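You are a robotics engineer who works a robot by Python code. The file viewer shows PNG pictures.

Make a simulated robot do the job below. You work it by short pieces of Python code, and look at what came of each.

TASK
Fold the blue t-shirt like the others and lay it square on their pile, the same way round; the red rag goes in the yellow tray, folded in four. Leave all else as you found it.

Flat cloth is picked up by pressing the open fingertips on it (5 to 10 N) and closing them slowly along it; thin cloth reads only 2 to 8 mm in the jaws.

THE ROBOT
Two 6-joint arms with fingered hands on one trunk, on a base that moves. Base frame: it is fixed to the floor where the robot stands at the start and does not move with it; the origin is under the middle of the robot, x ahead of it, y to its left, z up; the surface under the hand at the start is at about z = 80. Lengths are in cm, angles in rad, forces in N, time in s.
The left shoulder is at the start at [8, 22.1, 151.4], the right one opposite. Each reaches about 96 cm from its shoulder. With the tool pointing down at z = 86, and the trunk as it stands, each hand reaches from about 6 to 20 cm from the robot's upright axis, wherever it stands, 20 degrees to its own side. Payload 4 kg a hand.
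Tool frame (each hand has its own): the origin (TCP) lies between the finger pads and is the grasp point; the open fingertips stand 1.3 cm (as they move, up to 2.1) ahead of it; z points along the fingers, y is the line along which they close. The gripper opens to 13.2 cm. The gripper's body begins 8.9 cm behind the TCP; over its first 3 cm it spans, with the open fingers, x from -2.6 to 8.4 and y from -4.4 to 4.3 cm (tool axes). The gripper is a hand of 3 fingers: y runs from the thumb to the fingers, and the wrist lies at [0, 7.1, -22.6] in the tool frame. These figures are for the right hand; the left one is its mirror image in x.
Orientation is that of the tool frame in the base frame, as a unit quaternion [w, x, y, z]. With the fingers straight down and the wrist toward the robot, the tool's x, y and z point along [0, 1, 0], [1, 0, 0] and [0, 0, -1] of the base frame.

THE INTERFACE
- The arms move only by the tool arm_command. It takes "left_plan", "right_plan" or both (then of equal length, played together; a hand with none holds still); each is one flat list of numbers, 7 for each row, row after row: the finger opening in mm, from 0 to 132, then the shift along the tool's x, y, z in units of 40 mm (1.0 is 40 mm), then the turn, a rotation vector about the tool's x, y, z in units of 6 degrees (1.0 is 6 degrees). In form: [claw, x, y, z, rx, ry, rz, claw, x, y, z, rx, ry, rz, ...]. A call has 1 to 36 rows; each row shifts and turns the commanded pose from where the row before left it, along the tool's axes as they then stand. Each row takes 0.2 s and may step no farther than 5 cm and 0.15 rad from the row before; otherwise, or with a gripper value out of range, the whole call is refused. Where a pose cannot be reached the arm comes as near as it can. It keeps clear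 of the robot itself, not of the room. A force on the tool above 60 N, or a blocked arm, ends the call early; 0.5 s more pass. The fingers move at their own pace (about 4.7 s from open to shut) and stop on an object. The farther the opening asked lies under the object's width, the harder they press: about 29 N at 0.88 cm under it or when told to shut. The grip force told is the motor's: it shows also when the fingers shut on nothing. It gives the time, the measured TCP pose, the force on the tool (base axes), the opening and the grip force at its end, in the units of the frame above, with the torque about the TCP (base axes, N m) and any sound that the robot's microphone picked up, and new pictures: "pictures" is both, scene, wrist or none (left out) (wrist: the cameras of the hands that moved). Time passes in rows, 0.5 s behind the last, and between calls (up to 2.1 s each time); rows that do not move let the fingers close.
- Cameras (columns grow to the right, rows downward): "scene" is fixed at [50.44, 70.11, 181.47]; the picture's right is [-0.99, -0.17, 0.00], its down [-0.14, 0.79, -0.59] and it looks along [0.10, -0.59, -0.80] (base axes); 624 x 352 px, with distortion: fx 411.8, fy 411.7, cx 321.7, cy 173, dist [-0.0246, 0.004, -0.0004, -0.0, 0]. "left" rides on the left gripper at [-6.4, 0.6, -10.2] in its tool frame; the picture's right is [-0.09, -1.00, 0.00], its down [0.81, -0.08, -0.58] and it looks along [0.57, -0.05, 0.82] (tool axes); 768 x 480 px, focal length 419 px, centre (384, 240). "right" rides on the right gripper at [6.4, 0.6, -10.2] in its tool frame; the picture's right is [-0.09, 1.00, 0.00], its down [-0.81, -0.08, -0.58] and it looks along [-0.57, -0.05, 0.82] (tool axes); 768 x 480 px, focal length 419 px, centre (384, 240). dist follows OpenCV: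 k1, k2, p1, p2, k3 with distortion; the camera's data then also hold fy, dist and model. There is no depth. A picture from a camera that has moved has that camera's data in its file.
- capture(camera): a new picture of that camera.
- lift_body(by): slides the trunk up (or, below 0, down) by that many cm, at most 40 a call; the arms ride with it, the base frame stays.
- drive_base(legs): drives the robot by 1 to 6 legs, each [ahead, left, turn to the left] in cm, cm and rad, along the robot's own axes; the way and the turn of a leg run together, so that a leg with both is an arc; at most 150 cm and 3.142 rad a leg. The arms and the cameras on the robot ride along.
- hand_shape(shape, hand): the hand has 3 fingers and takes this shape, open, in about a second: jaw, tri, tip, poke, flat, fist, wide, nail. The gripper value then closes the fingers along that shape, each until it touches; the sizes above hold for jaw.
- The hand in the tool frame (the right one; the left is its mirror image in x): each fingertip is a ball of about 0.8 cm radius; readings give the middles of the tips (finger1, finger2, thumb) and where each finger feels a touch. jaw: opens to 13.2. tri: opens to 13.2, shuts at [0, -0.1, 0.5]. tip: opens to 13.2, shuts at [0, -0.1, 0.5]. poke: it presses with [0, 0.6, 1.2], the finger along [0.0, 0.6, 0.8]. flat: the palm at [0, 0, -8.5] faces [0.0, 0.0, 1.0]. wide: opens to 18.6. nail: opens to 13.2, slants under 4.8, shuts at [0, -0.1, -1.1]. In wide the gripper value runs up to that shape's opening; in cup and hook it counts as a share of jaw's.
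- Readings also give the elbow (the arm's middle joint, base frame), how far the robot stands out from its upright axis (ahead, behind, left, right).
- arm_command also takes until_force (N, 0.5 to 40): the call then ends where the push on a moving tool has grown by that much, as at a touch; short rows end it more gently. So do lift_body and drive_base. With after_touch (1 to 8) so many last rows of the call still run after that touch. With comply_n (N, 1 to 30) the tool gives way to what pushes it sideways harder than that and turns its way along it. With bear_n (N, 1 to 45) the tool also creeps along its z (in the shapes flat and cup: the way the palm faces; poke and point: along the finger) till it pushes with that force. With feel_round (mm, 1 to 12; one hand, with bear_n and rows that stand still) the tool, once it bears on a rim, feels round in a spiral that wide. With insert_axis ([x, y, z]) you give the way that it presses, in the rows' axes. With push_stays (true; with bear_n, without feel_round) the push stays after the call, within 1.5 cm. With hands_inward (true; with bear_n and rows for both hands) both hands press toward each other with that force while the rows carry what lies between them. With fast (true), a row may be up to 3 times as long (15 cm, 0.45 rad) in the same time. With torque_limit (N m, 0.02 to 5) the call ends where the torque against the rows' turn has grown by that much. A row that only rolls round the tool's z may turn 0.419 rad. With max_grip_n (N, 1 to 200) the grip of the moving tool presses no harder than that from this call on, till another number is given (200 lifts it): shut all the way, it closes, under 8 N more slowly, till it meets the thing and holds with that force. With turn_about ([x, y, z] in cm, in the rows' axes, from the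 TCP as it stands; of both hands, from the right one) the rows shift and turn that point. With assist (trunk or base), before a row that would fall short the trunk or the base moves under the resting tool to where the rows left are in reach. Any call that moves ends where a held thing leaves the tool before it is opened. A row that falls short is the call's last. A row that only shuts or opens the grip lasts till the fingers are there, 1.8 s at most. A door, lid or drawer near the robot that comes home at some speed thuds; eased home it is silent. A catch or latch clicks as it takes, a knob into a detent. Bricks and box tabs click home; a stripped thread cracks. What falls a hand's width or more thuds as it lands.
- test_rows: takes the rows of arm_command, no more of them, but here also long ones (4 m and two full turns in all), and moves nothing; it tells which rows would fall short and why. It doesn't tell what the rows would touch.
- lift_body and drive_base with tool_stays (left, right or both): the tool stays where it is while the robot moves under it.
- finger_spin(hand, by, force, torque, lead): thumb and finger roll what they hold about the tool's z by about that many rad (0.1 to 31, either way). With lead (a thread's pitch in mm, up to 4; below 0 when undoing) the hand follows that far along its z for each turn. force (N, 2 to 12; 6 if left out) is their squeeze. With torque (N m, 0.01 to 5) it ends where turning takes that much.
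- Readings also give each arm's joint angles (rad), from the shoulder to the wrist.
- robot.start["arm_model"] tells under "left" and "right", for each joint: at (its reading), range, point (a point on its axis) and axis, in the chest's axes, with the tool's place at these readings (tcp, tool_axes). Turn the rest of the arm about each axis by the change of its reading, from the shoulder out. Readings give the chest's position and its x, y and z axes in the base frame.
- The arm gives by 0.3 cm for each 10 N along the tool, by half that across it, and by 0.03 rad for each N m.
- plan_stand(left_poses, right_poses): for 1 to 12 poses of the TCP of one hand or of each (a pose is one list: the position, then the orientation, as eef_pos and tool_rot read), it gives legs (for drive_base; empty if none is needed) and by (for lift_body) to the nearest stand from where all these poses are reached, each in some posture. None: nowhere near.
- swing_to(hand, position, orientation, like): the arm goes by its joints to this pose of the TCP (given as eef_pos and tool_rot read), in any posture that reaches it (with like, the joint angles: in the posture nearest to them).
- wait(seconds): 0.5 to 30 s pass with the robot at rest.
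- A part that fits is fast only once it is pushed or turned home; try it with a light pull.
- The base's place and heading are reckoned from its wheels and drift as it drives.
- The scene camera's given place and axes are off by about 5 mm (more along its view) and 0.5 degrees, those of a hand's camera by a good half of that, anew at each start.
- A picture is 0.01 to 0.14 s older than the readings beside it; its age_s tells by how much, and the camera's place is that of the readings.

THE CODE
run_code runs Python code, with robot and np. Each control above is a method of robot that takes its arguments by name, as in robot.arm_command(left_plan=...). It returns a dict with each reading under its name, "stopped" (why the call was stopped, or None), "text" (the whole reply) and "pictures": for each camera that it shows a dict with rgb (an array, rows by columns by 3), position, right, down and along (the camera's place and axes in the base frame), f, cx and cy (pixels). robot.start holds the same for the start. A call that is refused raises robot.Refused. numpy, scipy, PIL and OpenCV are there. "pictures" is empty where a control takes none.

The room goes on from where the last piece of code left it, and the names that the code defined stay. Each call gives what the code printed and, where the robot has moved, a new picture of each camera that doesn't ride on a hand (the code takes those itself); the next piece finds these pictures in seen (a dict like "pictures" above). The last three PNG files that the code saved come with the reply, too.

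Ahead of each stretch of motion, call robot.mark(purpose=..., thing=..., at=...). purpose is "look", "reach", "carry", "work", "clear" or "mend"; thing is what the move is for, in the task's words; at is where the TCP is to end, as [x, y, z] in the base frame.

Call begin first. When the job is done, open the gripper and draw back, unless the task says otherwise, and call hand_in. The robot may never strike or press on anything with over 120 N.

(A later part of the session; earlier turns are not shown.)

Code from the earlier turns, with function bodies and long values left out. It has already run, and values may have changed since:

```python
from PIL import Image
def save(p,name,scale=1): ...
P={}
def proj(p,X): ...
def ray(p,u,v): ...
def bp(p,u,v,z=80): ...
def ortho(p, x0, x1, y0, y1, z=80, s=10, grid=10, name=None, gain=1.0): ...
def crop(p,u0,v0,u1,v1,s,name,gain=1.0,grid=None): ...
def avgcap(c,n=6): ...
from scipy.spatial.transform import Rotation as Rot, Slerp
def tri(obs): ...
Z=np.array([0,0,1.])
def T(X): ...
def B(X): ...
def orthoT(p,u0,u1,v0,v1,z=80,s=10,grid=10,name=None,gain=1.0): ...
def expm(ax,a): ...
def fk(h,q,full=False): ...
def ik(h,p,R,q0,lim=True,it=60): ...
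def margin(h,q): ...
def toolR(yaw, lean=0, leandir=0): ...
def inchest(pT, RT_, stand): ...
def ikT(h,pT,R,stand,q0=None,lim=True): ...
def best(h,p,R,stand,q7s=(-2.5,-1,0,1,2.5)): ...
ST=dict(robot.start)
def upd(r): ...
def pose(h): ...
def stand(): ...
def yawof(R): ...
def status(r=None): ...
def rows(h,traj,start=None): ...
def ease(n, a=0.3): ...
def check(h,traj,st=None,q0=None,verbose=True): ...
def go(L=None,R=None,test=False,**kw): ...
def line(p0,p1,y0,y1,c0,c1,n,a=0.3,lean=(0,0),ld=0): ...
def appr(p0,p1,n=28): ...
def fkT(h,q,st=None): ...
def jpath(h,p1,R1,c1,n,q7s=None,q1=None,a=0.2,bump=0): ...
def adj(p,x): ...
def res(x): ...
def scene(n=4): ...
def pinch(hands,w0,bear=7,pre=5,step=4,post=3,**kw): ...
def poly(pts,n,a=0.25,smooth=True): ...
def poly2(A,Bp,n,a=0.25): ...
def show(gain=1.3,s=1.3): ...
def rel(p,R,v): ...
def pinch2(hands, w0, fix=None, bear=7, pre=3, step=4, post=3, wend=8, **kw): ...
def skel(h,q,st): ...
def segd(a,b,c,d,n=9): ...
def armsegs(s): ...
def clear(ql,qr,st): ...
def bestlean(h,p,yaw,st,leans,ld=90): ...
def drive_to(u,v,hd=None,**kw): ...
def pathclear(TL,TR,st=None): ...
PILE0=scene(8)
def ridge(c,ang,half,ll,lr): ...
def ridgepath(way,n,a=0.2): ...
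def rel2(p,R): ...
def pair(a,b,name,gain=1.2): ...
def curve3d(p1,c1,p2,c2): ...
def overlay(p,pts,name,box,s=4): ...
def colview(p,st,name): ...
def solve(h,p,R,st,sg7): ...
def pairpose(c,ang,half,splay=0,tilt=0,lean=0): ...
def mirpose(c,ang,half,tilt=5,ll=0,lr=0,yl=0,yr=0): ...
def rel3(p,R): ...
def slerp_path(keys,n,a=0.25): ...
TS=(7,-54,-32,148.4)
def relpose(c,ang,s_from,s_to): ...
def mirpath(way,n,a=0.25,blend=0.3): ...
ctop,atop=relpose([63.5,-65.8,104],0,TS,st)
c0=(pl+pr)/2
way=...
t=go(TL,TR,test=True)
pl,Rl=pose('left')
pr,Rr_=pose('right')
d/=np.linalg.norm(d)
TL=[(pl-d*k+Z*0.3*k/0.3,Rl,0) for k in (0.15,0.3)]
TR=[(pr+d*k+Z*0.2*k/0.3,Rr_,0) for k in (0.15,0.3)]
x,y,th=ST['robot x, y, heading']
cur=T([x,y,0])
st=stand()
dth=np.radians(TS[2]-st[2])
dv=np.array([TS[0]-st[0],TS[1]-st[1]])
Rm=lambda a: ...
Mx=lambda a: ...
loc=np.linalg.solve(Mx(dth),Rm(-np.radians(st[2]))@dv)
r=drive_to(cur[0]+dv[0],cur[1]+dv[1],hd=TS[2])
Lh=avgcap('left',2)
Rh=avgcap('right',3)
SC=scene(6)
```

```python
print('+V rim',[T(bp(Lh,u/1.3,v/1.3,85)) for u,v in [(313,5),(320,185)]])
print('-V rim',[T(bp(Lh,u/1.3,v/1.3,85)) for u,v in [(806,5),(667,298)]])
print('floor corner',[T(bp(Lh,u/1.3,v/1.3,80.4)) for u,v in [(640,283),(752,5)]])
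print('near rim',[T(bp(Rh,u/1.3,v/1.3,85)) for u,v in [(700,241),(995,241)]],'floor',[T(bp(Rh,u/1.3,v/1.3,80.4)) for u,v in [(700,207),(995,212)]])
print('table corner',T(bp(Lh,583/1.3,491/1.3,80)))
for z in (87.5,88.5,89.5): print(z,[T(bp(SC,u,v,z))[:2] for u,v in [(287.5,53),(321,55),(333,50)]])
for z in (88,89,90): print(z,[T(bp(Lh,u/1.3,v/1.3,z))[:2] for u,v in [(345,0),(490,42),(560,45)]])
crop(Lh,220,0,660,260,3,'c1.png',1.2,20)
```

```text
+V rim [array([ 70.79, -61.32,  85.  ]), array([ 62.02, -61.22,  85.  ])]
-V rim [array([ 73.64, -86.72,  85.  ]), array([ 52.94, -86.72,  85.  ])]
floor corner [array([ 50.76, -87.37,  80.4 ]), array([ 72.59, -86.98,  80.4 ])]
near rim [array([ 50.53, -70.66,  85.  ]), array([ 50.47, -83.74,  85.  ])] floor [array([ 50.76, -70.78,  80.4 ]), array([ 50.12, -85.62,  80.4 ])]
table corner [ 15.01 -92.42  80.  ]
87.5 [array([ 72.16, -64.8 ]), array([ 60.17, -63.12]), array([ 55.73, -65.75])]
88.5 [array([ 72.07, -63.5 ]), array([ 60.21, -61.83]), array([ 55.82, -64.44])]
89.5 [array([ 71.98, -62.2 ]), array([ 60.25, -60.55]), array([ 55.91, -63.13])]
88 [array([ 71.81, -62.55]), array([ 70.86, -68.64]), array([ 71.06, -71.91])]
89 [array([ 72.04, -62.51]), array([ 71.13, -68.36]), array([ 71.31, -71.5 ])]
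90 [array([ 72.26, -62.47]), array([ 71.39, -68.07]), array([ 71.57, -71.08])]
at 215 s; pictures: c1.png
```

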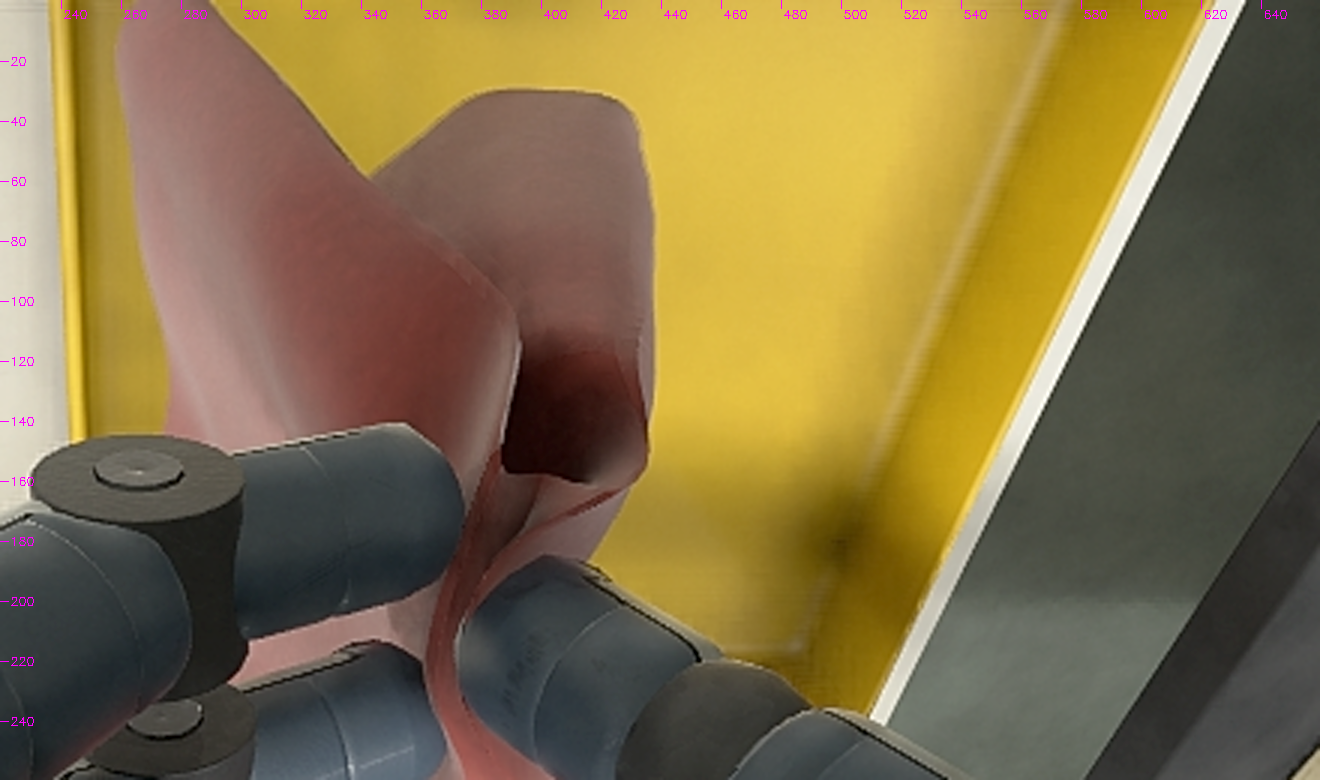

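```python
pl,Rl=pose('left'); pr,Rr_=pose('right'); c0=(pl+pr)/2
way=[[*c0,0.5,6.18,5,15,-15,4,-2],[63.6,-62.6,98.5,0,6.17,5,10,-14,4,-2],[63.4,-62.8,94.9,0,6.17,5,6,-14,4,-2],[63.4,-68,91.6,0,6.17,5,4,-12,4,-2],[63.4,-74,86.9,0,6.17,5,2,-9,4,-2],[63.4,-79.8,82.9,0,6.17,5,0,-6,4,-2]]
TL,TR=mirpath(way,30,0.2)
check('left',TL); check('right',TR); print(pathclear(TL,TR))
t=go(TL,TR,test=True)
if 'every row' in t['text']:
    r=go(TL,TR,pictures='wrist'); show(1.2)
    SC=scene(6); crop(SC,250,0,400,100,9,'c1.png',1.2,10)
```

```text
left maxerr 0.01 at 2 min margin 0.40 at 2 max dq 0.07 step 1.40 turn 0.027 q end [-0.09  0.63  0.    0.6   0.72 -0.93  1.96]
right maxerr 0.01 at 2 min margin 0.32 at 0 max dq 0.04 step 1.40 turn 0.009 q end [-0.32  0.52  0.    0.76  0.81 -1.45  1.17]
[0.58 8.7 ]
every row is in reach
left fingertips at the last pose, as now bent (base frame): [[85.5, -62.4, 82.5], [83.2, -63.2, 82.7], [84.8, -64.4, 82.9]]
right fingertips at the last pose, as now bent (base frame): [[73.9, -66.7, 82.7], [71.5, -67.2, 82.4], [72.5, -65.7, 83.0]]
stopped: None  t 222.5
left T [ 69.54 -80.02  82.86] yaw 94.0 z [-0.09  0.   -1.  ] F [-1.43  0.51  0.8 ] w 1.15 g 29.0 q [-0.09  0.61  0.    0.65  0.7  -0.95  1.98]
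right T [ 57.21 -79.95  82.94] yaw -92.1 z [ 0.09  0.11 -0.99] F [1.28 0.75 1.2 ] w 0.89 g 29.2 q [-0.32  0.5   0.    0.81  0.81 -1.46  1.19]
stand [  7.53 -54.04 -31.77 148.37]
at 223 s; pictures: scene, left.png, right.png, c1.png
```

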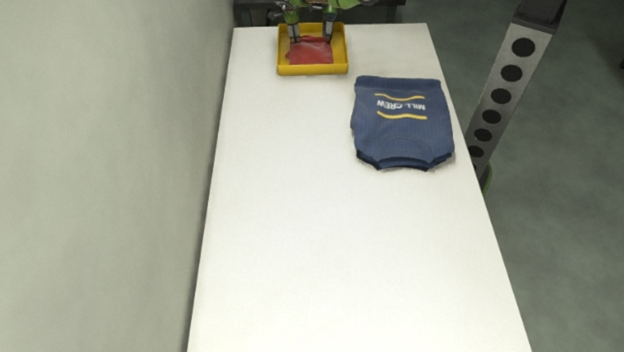

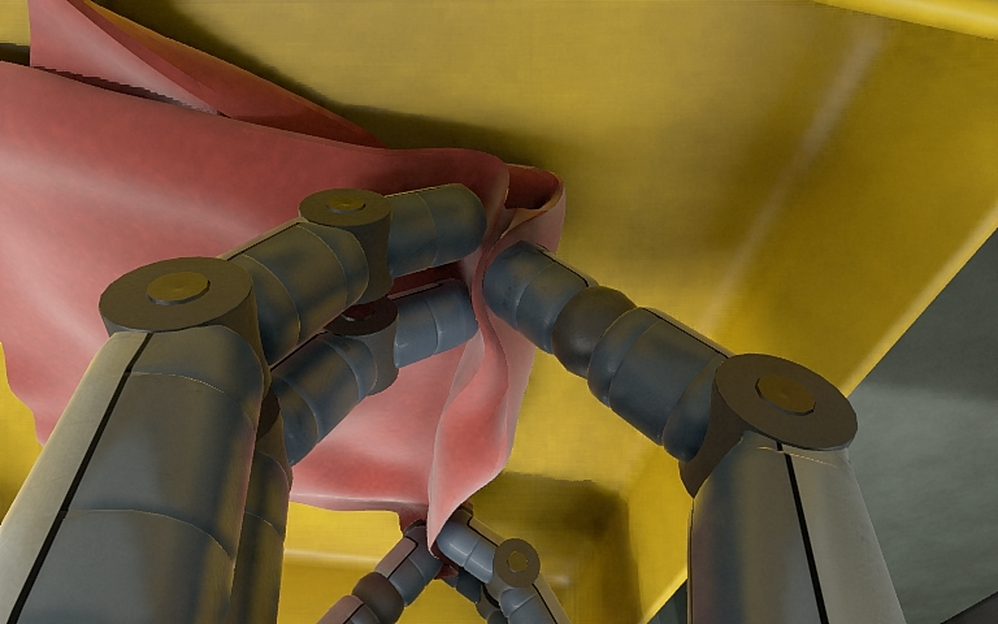

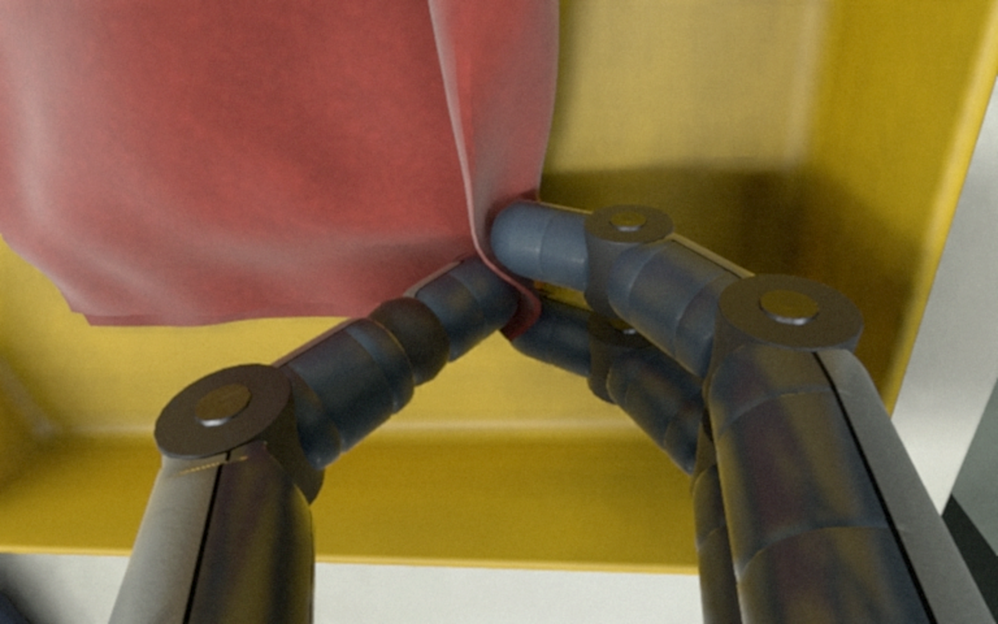

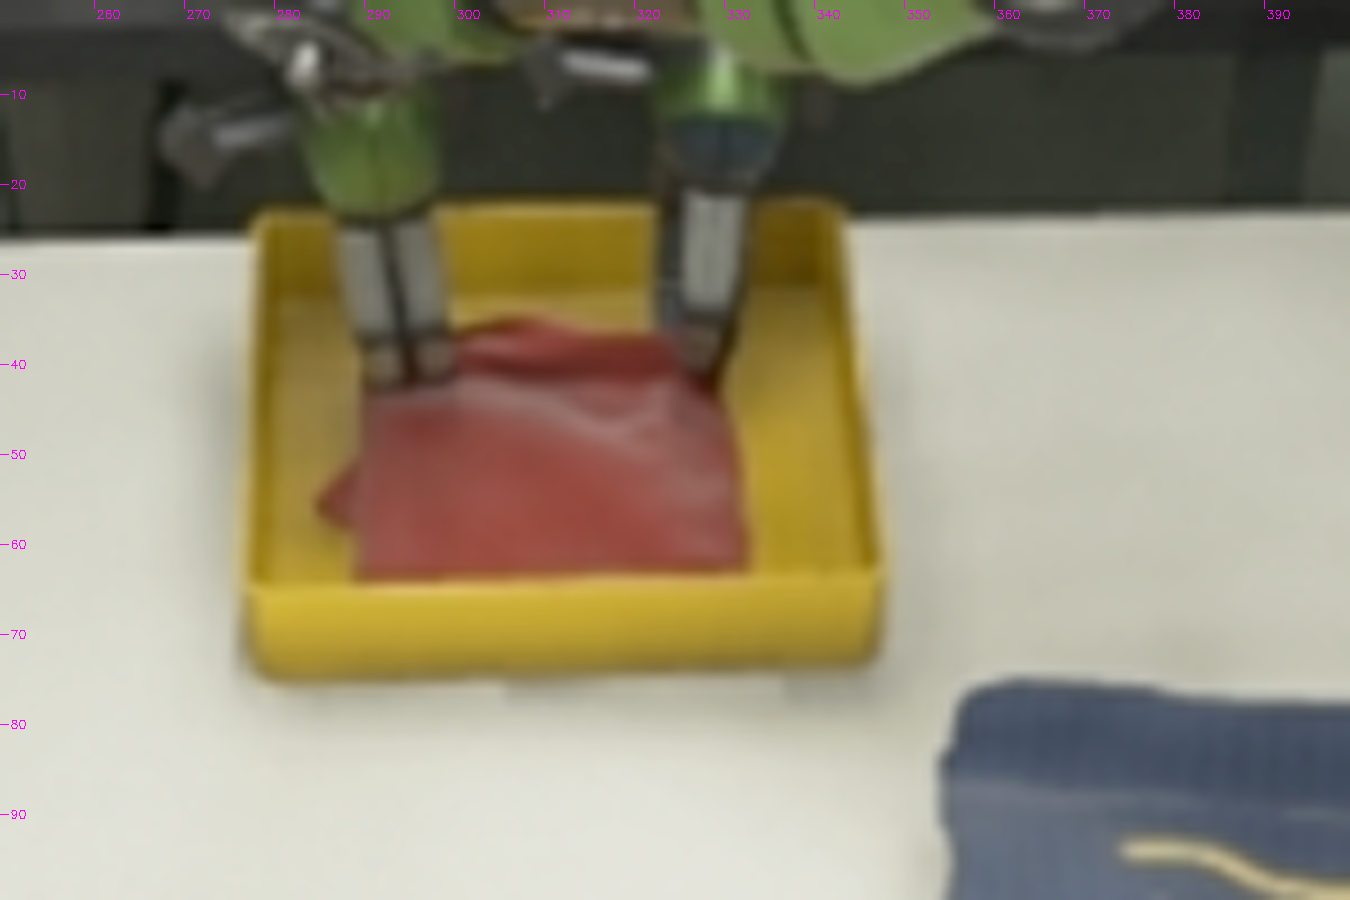

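```python
Lh=avgcap('left',4); Rh=avgcap('right',4); SC=scene(10)
a=orthoT(Lh,48,80,-90,-58,z=81,s=16,grid=5,gain=1.4); b=orthoT(Rh,48,80,-90,-58,z=81,s=16,grid=5,gain=1.4); c=orthoT(SC,48,80,-90,-58,z=81,s=16,grid=5,gain=1.2)
Image.fromarray(np.hstack([a,b,c])).save('o1.png')
crop(Lh,0,0,460,200,3.3,'c1.png',1.6,20); crop(Rh,0,130,440,300,3.4,'c2.png',1.6,20)
```

```text
at 223 s; pictures: o1.png, c1.png, c2.png
```

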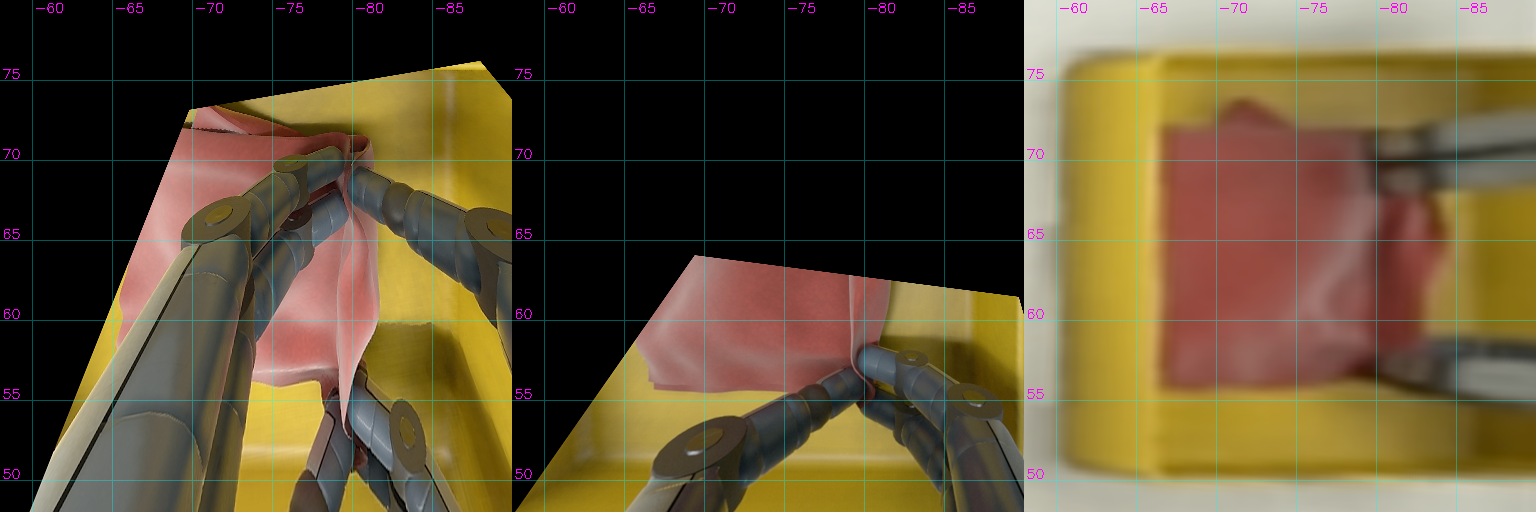

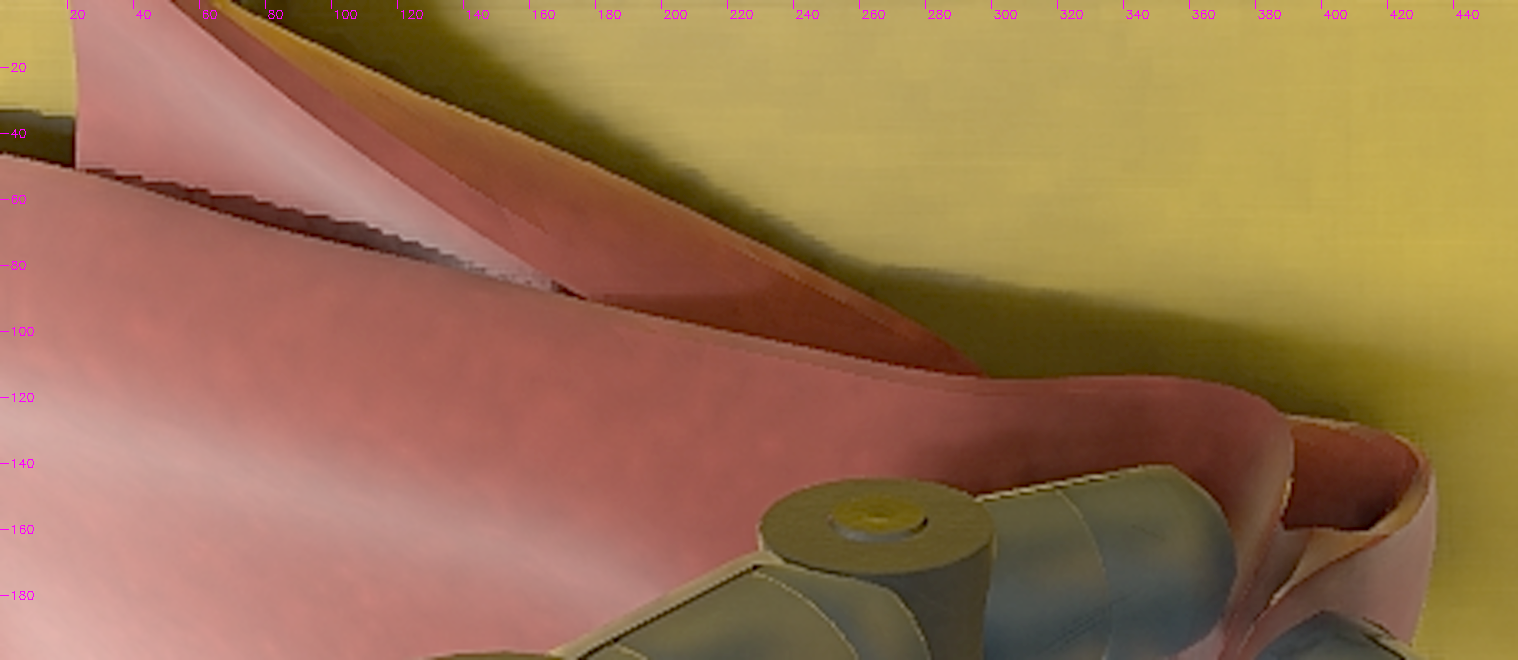

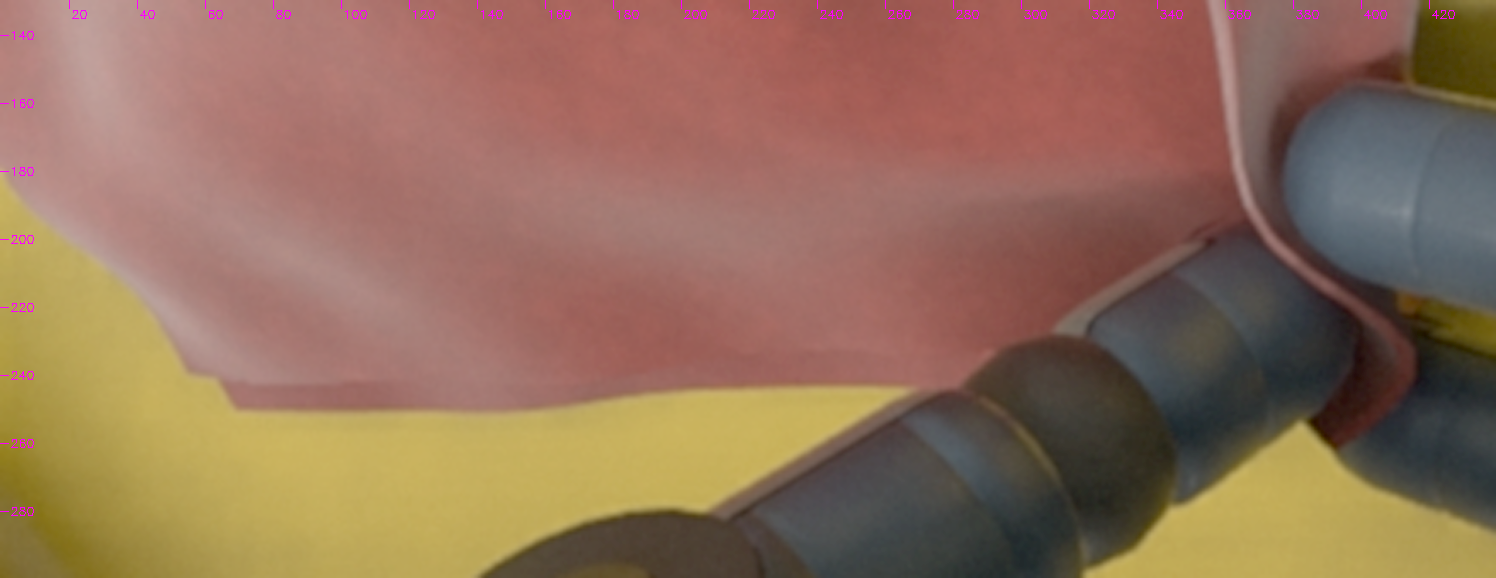

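```python
def toolplane(p,u,v,pos,R,x=0):
    o=T(p['position']); d=T(ray(p,u,v)); t=((pos+R[:,0]*x-o)@R[:,0])/(d@R[:,0]); return R.T@(o+t*d-pos)
pos=np.array([67.06,-1.27,98.06]); R=toolR(204.7)
print([toolplane(SC,u,v,pos,R,x) for u,v,x in [(280.5,178,0),(283,168,0),(323.5,170,1.2),(317.5,180,-1.2)]])
pos=np.array([61.6,-7.31,105.65]); R=toolR(180)
print([toolplane(SC,u,v,pos,R,x) for u,v,x in [(301,130,0),(304,116,0),(345,130,-1.2),(343,119,-1.2)]])
# own camera: outer edge of the thumb knuckle disc, assumed 1 cm toward the camera
pl,Rl=pose('left'); pr,Rr_=pose('right')
print([toolplane(Lh,u/1.3,v/1.3,pl,Rl,x) for u,v,x in [(857,415,-1.0),(787,398,-1.0),(100,300,-2.2),(177,290,-2.2)]])
print([toolplane(Rh,u/1.3,v/1.3,pr,Rr_,x) for u,v,x in [(862,322,2.2),(790,310,2.2),(155,430,1.0)]])
print('wall',[T(bp(Rh,u/1.3,v/1.3,85)) for u,v in [(990,70),(893,400)]],[T(bp(Lh,u/1.3,v/1.3,85)) for u,v in [(990,208),(850,385)]])
```

```text
[array([ 0.  , -5.35, -4.41]), array([-0.  , -4.41, -7.77]), array([1.2 , 6.6 , 1.24]), array([-1.2 ,  3.7 ,  0.76])]
[array([ 0.  , -5.08, -4.19]), array([ 0.  , -4.19, -8.81]), array([-1.2 ,  5.07, -5.04]), array([-1.2 ,  4.48, -8.71])]
[array([-1.  , -5.22, -4.35]), array([-1.  , -4.25, -4.08]), array([-2.2 ,  5.3 , -4.51]), array([-2.2 ,  4.53, -4.16])]
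[array([ 2.2 ,  4.63, -4.96]), array([ 2.2 ,  3.93, -4.61]), array([ 1.  , -4.84, -4.76])]
wall [array([ 61.02, -87.35,  85.  ]), array([ 55.43, -87.35,  85.  ])] [array([ 73.96, -86.72,  85.  ]), array([ 70.  , -86.91,  85.  ])]
at 223 s; pictures: none, as the robot has not moved
```

```python
status()
P['left']=avgcap('left',3); P['right']=avgcap('right',3)
show(1.3)
```

```text
left T [ 69.54 -80.02  82.86] yaw 94.0 z [-0.09  0.   -1.  ] F [-1.43  0.51  0.8 ] w 1.15 g 29.0 q [-0.09  0.61  0.    0.65  0.7  -0.95  1.98]
right T [ 57.21 -79.95  82.94] yaw -92.1 z [ 0.09  0.11 -0.99] F [1.28 0.75 1.2 ] w 0.89 g 29.2 q [-0.32  0.5   0.    0.81  0.81 -1.46  1.19]
stand [  7.53 -54.04 -31.77 148.37]
at 223 s; pictures: left.png, right.png
```

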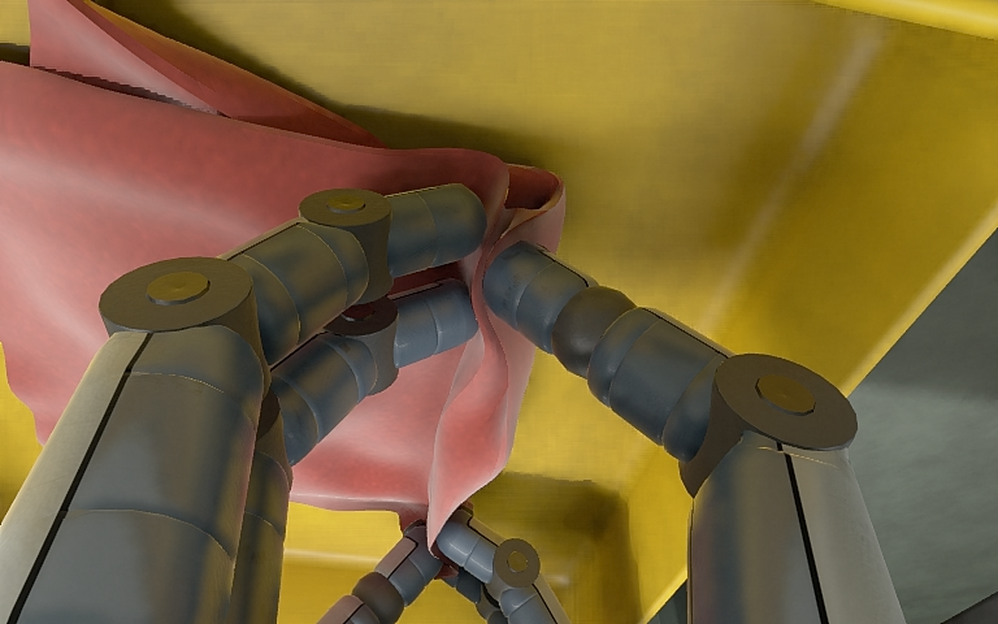

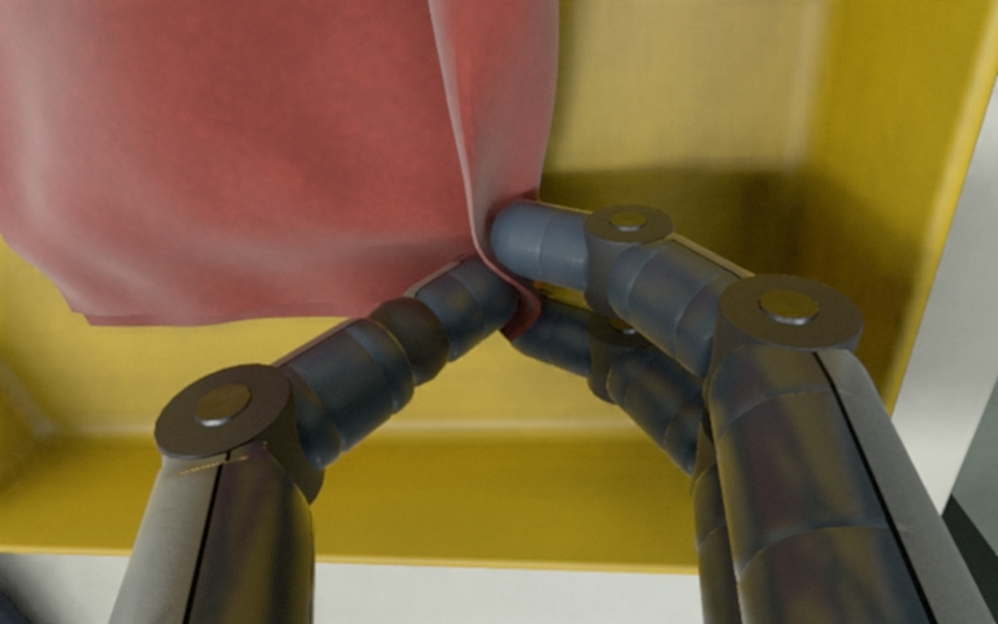

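```python
pl,Rl=pose('left'); pr,Rr_=pose('right')
def seq(p,R,sgn):
    d=np.array([0,-0.6,-0.3])
    out=[(p+d*0.5,R,0),(p+d,R,0)]
    q=p+d
    for c,dz in [(7,0),(13,0),(19,0.1),(24,0.3),(28,0.8),(31,1.8),(34,3.2),(37,5.0),(40,7.0),(43,8.8),(45,10.0)]:
        out.append((q+np.array([sgn*max(0,dz-2.0)*0.25,min(dz,4)*0.15,dz]),R,c))
    return out
TL=seq(pl,Rl,1); TR=seq(pr,Rr_,-1)
r=go(TL,TR,test=True)
print(pathclear(TL,TR))
print(TL[-1][0],TR[-1][0])
```

```text
every row is in reach
left fingertips at the last pose, as now bent (base frame): [[87.4, -62.0, 92.2], [85.1, -62.8, 92.4], [86.7, -64.0, 92.6]]
right fingertips at the last pose, as now bent (base frame): [[72.0, -67.1, 92.4], [69.6, -67.6, 92.1], [70.6, -66.1, 92.7]]
[ 0.65 12.36]
[ 71.54 -80.02  92.56] [ 55.21 -79.95  92.64]
at 223 s; pictures: scene
```

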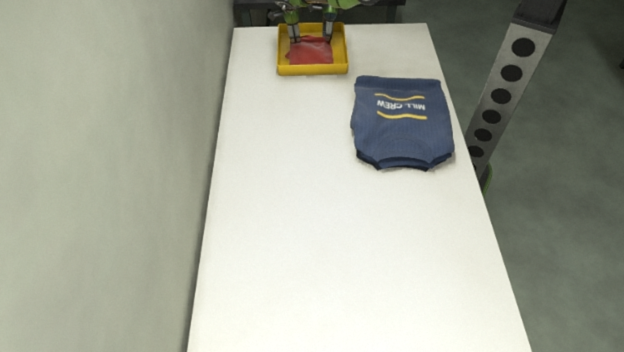

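```python
for i in range(len(TL)): print(i,pathclear(TL[i:i+1],TR[i:i+1]))
```

```text
0 [ 0.65 15.2 ]
1 [ 0.66 15.42]
2 [ 0.66 15.42]
3 [ 0.66 15.42]
4 [ 0.65 15.37]
5 [ 0.65 15.27]
6 [ 0.66 15.04]
7 [ 0.66 14.64]
8 [ 1.24 13.98]
9 [ 2.12 13.35]
10 [ 3.1  12.86]
11 [ 3.99 12.53]
12 [ 4.58 12.36]
at 223 s; pictures: none, as the robot has not moved
```

```python
robot.mark(purpose='clear',thing='red rag',at=[float(x) for x in B(TR[-1][0])])
r=go(TL,TR,pictures='both')
print(r['stopped'])
P['left']=avgcap('left',3); P['right']=avgcap('right',3)
show(1.3)
S=scene(); crop(S,255,0,375,90,8,'sc.png')
```

```text
stopped: None  t 226.7
left T [ 71.46 -79.87  92.64] yaw 94.0 z [-0.09  0.   -1.  ] F [-0.96 -0.2  -0.1 ] w 4.48 g 0.1 q [-0.07  0.56  0.    1.03  0.6  -1.23  2.19]
right T [ 55.29 -79.98  92.6 ] yaw -92.1 z [ 0.09  0.11 -0.99] F [0.36 0.23 0.1 ] w 4.4 g 0.0 q [-0.31  0.37  0.    1.3   0.82 -1.72  1.44]
stand [  7.53 -54.05 -31.77 148.37]
None
at 227 s; pictures: scene, left.png, right.png, sc.png
```

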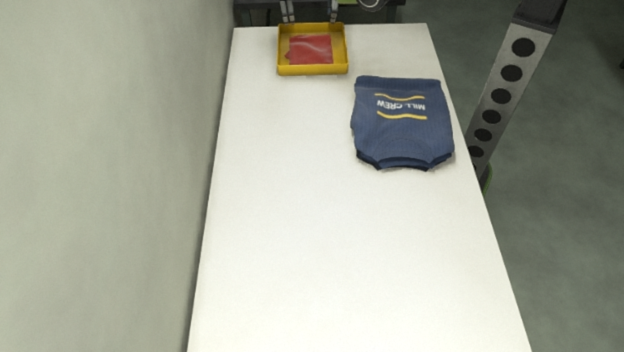

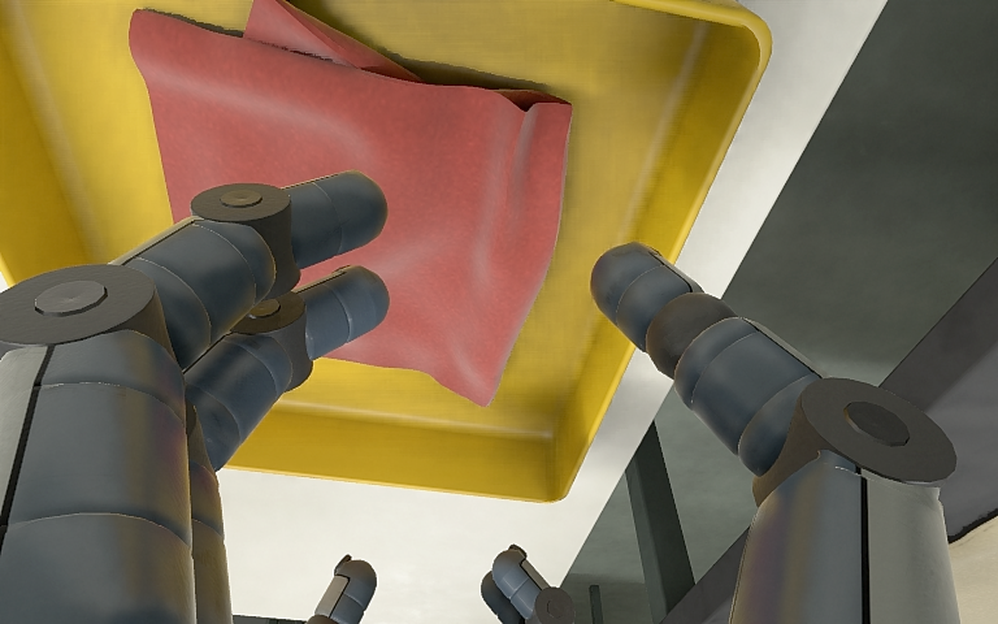

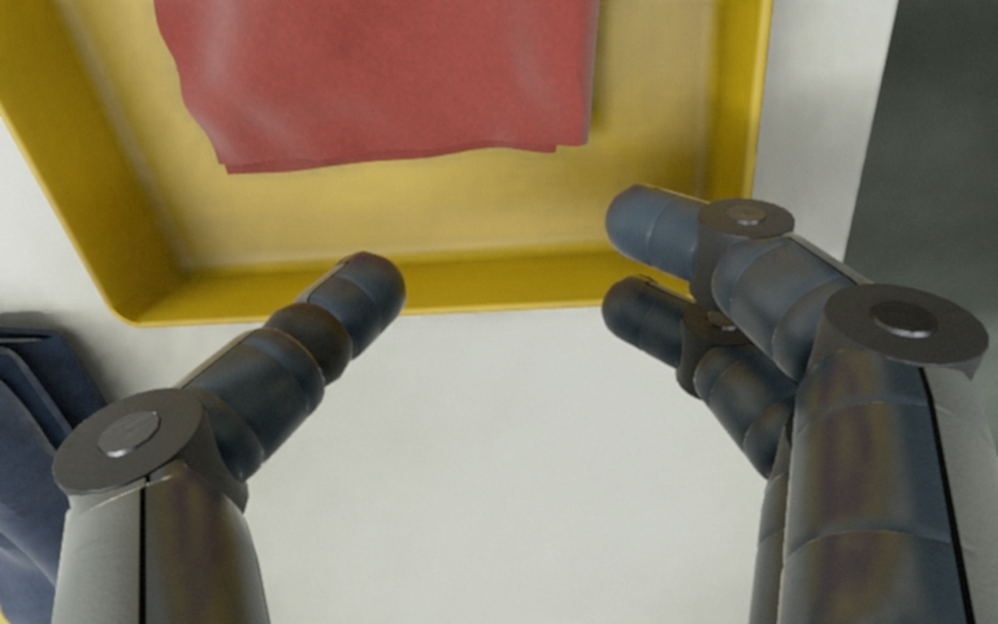

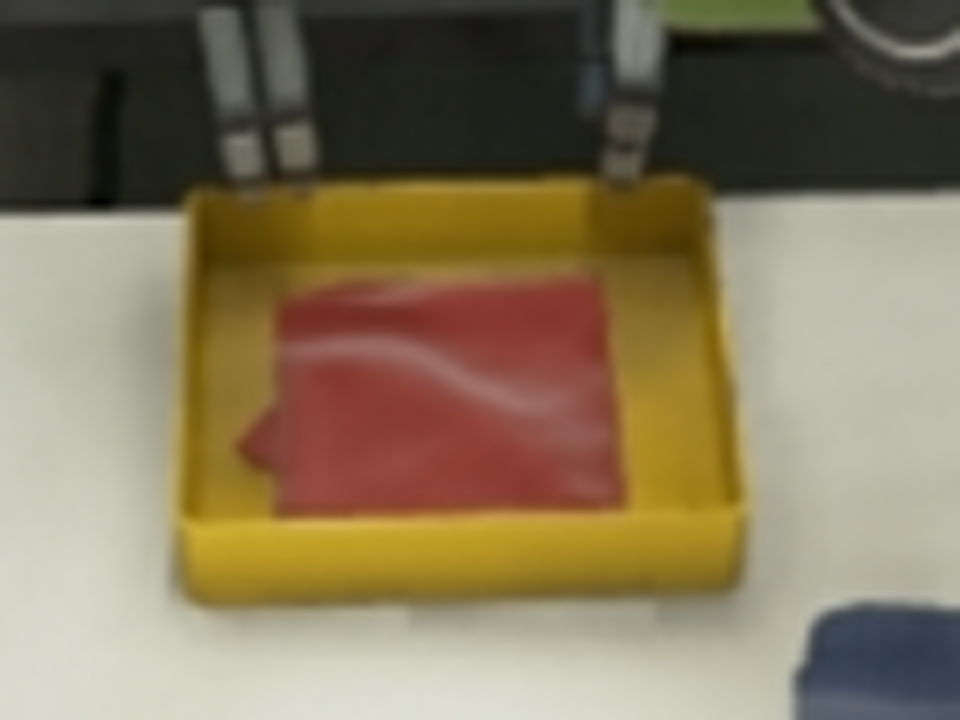

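```python
orthoT(P['left'],46,82,-92,-56,z=81.3,s=22,grid=5,name='o1.png',gain=1.2)
orthoT(P['right'],46,82,-92,-56,z=81.3,s=22,grid=5,name='o2.png',gain=1.2)
orthoT(S,12,62,-62,-6,z=86,s=16,grid=5,name='o3.png',gain=1.5)
```

```text
at 227 s; pictures: o1.png, o2.png, o3.png
```

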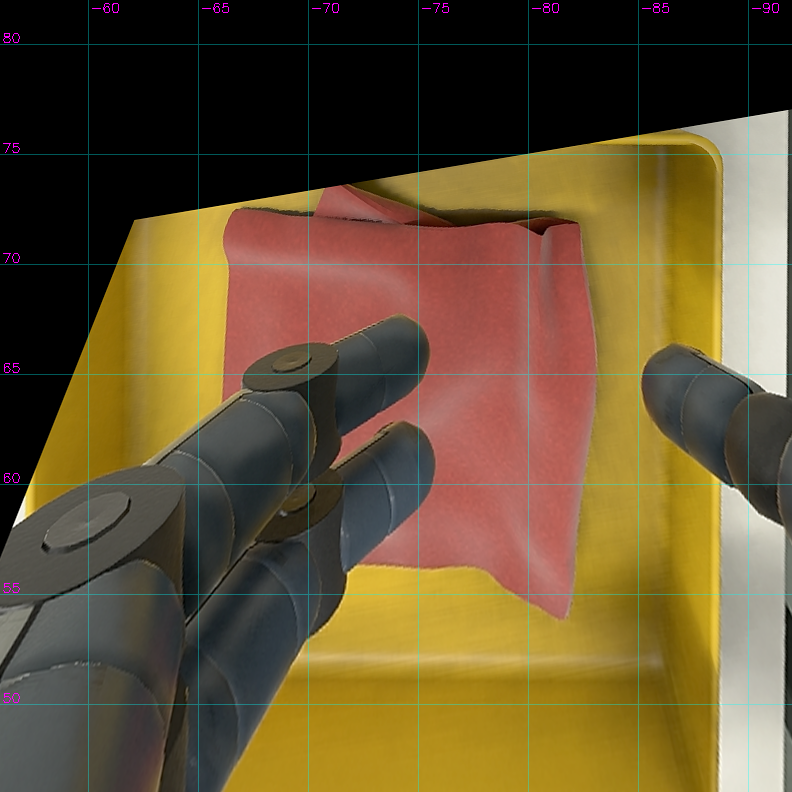

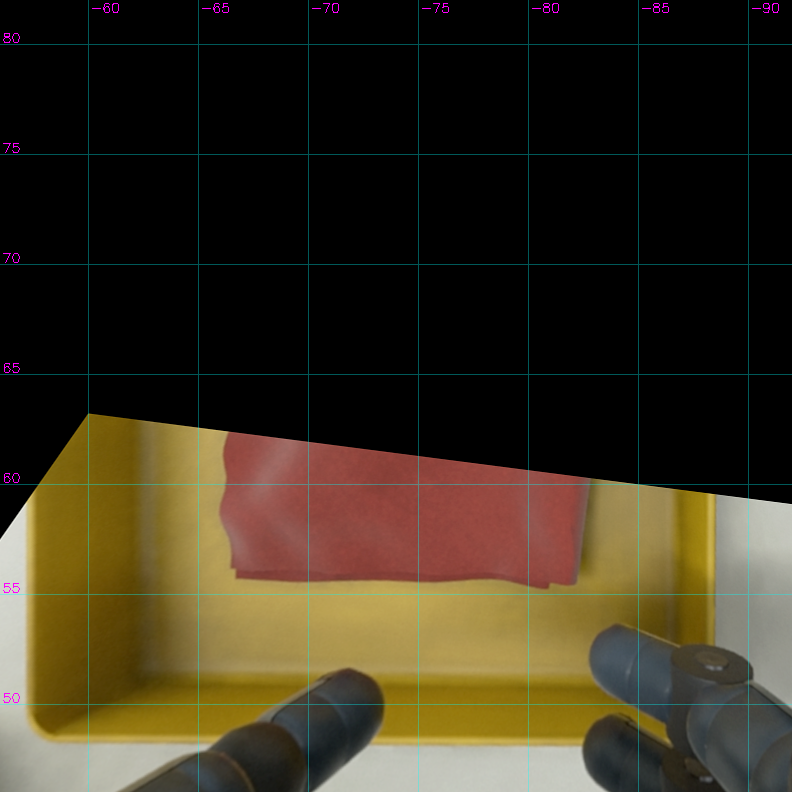

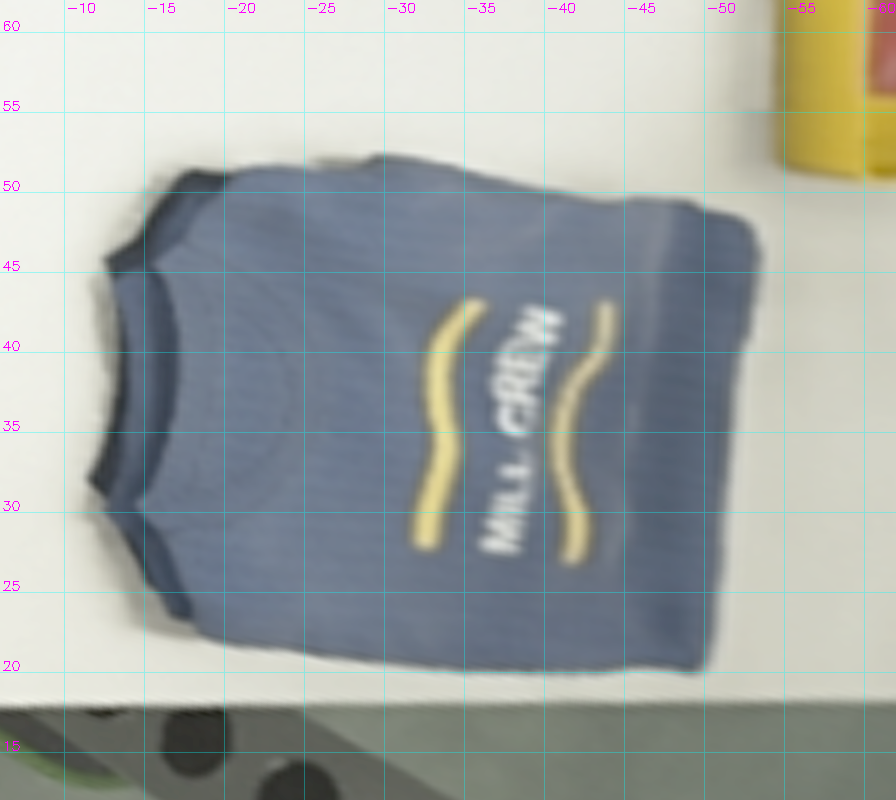

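```python
pl,Rl=pose('left'); pr,Rr_=pose('right')
n=10; s=ease(n,0.3)
def back(p,R,tgt,dyaw):
    tgt=np.array(tgt,float); o=[]
    for k in s:
        q=p+(tgt-p)*np.array([k**1.3,k**1.3,k**0.85])
        o.append((q,expm(Z,np.radians(dyaw*k))@R,45+(100-45)*k))
    return o
TL=back(pl,Rl,[66,-72,110],-20); TR=back(pr,Rr_,[44,-82,110],15)
go(TL,TR,test=True)
for i in range(n): print(i,pathclear(TL[i:i+1],TR[i:i+1]))
orthoT(PILE0,12,62,-62,-6,z=83.3,s=16,grid=5,name='o3.png',gain=1.5)
```

```text
right hand would fall short: row 5, 6, 7, 8, 9, 10 (row 5: joint 5 at its end (1 is at the shoulder); short by 1.0 cm and 0.017 rad; no clear posture reaches the last pose from here; it does with the base 42.4 cm ahead and -42.4 to the left; with assist the robot looks for a place from which the rows are in reach)
left fingertips at the last pose, as now bent (base frame): [[80.8, -53.7, 109.3], [78.4, -53.5, 109.5], [79.2, -59.9, 109.5]]
right fingertips at the last pose, as now bent (base frame): [[62.5, -73.2, 109.2], [60.3, -74.1, 109.0], [58.8, -68.1, 110.0]]
0 [ 4.51 12.4 ]
1 [ 4.84 12.32]
2 [ 5.49 12.19]
3 [ 6.33 12.04]
4 [ 6.98 11.93]
5 [ 7.36 11.9 ]
6 [ 8.06 11.98]
7 [ 9.05 12.19]
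8 [ 9.8  12.44]
9 [ 9.9  12.55]
at 227 s; pictures: scene, o3.png
```

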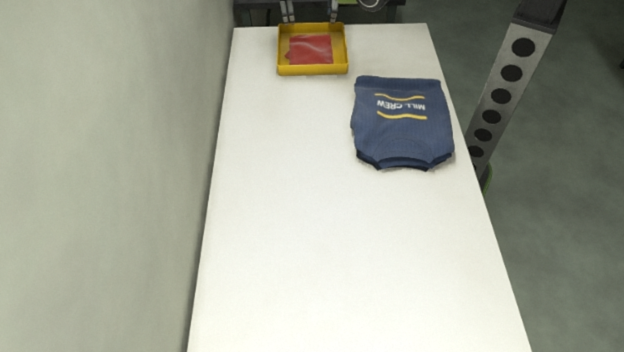

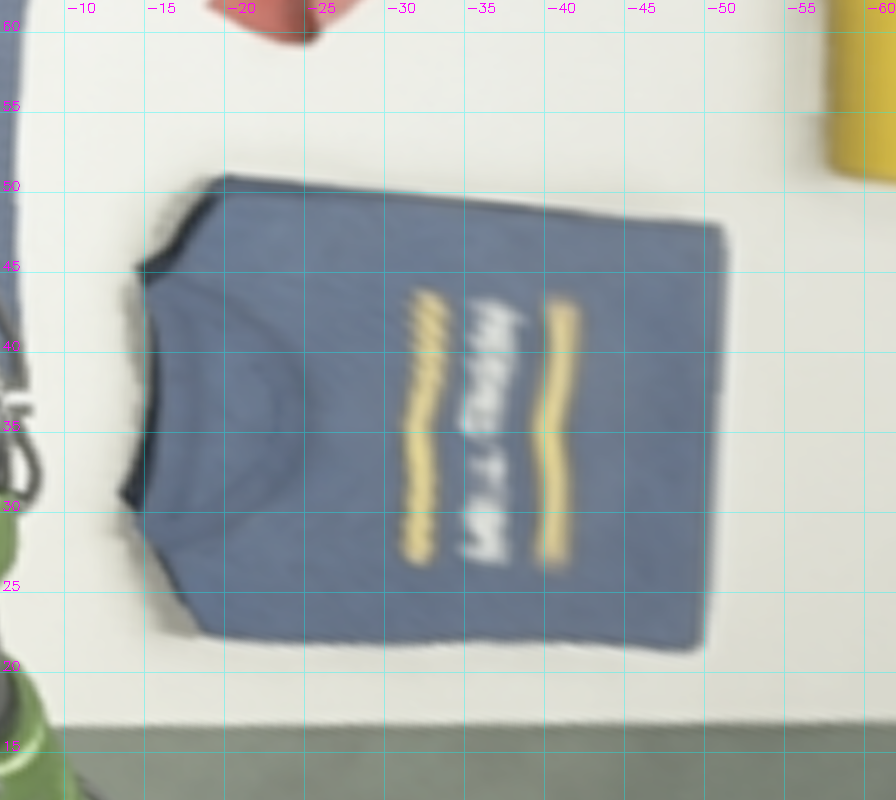

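```python
hd=np.radians(stand()[2]); lft=np.array([-np.sin(hd),np.cos(hd),0])
def back(p,R,tgt,dyaw,pitch):
    tgt=np.array(tgt,float); o=[]
    for k in s:
        q=p+(tgt-p)*np.array([k**1.3,k**1.3,k**0.85])
        o.append((q,expm(lft,np.radians(-pitch*k))@expm(Z,np.radians(dyaw*k))@R,45+(100-45)*k))
    return o
TL=back(pl,Rl,[68,-72,108],-15,20); TR=back(pr,Rr_,[47,-83,108],15,30)
go(TL,TR,test=True)
for i in range(n): print(i,pathclear(TL[i:i+1],TR[i:i+1]),np.round(TR[i][1][:,2],2))
```

```text
every row is in reach
left fingertips at the last pose, as now bent (base frame): [[82.7, -53.2, 107.4], [80.4, -53.3, 106.7], [81.6, -59.5, 107.9]]
right fingertips at the last pose, as now bent (base frame): [[65.6, -73.6, 108.8], [63.7, -74.6, 107.8], [62.2, -68.6, 106.9]]
0 [ 4.54 12.2 ] [ 0.11  0.1  -0.99]
1 [ 4.95 11.54] [ 0.14  0.08 -0.99]
2 [ 5.7 10.7] [ 0.19  0.05 -0.98]
3 [6.65 9.94] [ 0.24  0.01 -0.97]
4 [7.75 9.28] [ 0.29 -0.02 -0.96]
5 [8.98 8.69] [ 0.34 -0.05 -0.94]
6 [10.33  8.18] [ 0.39 -0.08 -0.92]
7 [11.73  7.75] [ 0.44 -0.11 -0.89]
8 [12.81  7.46] [ 0.47 -0.13 -0.87]
9 [13.19  7.37] [ 0.48 -0.13 -0.86]
at 227 s; pictures: scene
```

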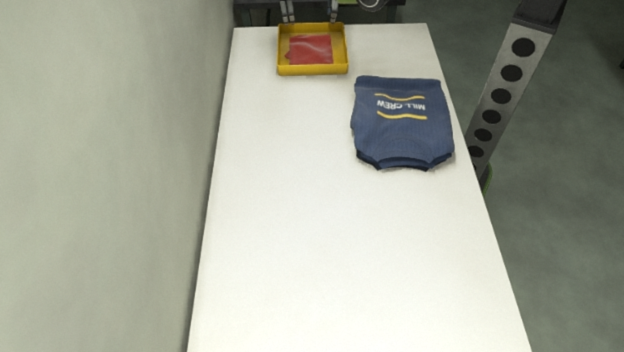

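```python
robot.mark(purpose='clear',thing='red rag and yellow tray',at=[float(x) for x in B(TR[-1][0])])
r=go(TL,TR,pictures='both')
print(r['text'][-600:])
P['left']=avgcap('left',3); P['right']=avgcap('right',3)
show(1.3)
S=scene(); crop(S,255,0,475,190,4,'sc.png',gain=1.2)
```

```text
stopped: None  t 229.8
left T [ 67.96 -71.99 107.95] yaw 78.2 z [ 0.21 -0.16 -0.97] F [-0.76  0.26 -0.3 ] w 10.14 g 0.0 q [ 0.03  0.27  0.    1.89  0.68 -1.61  2.04]
right T [ 47.04 -82.94 108.03] yaw -78.7 z [ 0.48 -0.14 -0.86] F [-0.28  1.59 -0.9 ] w 10.1 g 0.1 q [-0.29  0.07  0.    2.17  0.66 -2.01  1.24]
stand [  7.41 -53.97 -31.77 148.37]
ripper_force: 0.1
right_shape: jaw
right_fingertips: [[1.2, 5.88, 0.51], [-1.2, 5.72, 0.49], [0.06, -5.89, 0.5]]
right_joint angles: [-0.286, 0.072, 0.0, 2.166, 0.656, -2.012, 1.237]
right_elbow: [25.2, -75.0, 111.3]
left joints allow a turn about the tool's z of: [0.524, -0.873]
right joints allow a turn about the tool's z of: [1.745, 0.0]
trunk travel left (down, up): [-73.6, 10.4]
robot x, y, heading: [18.58, -51.42, -0.345]
stands out: [66.0, 29.0, 30.0, 31.0]
chest position: [19.01, -51.23, 148.37]
chest axes: [[0.9408, -0.3391, -0.0022], [0.3391, 0.9408, -0.0003], [0.0022, -0.0005, 1.0]]
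at 230 s; pictures: scene, left.png, right.png, sc.png
```

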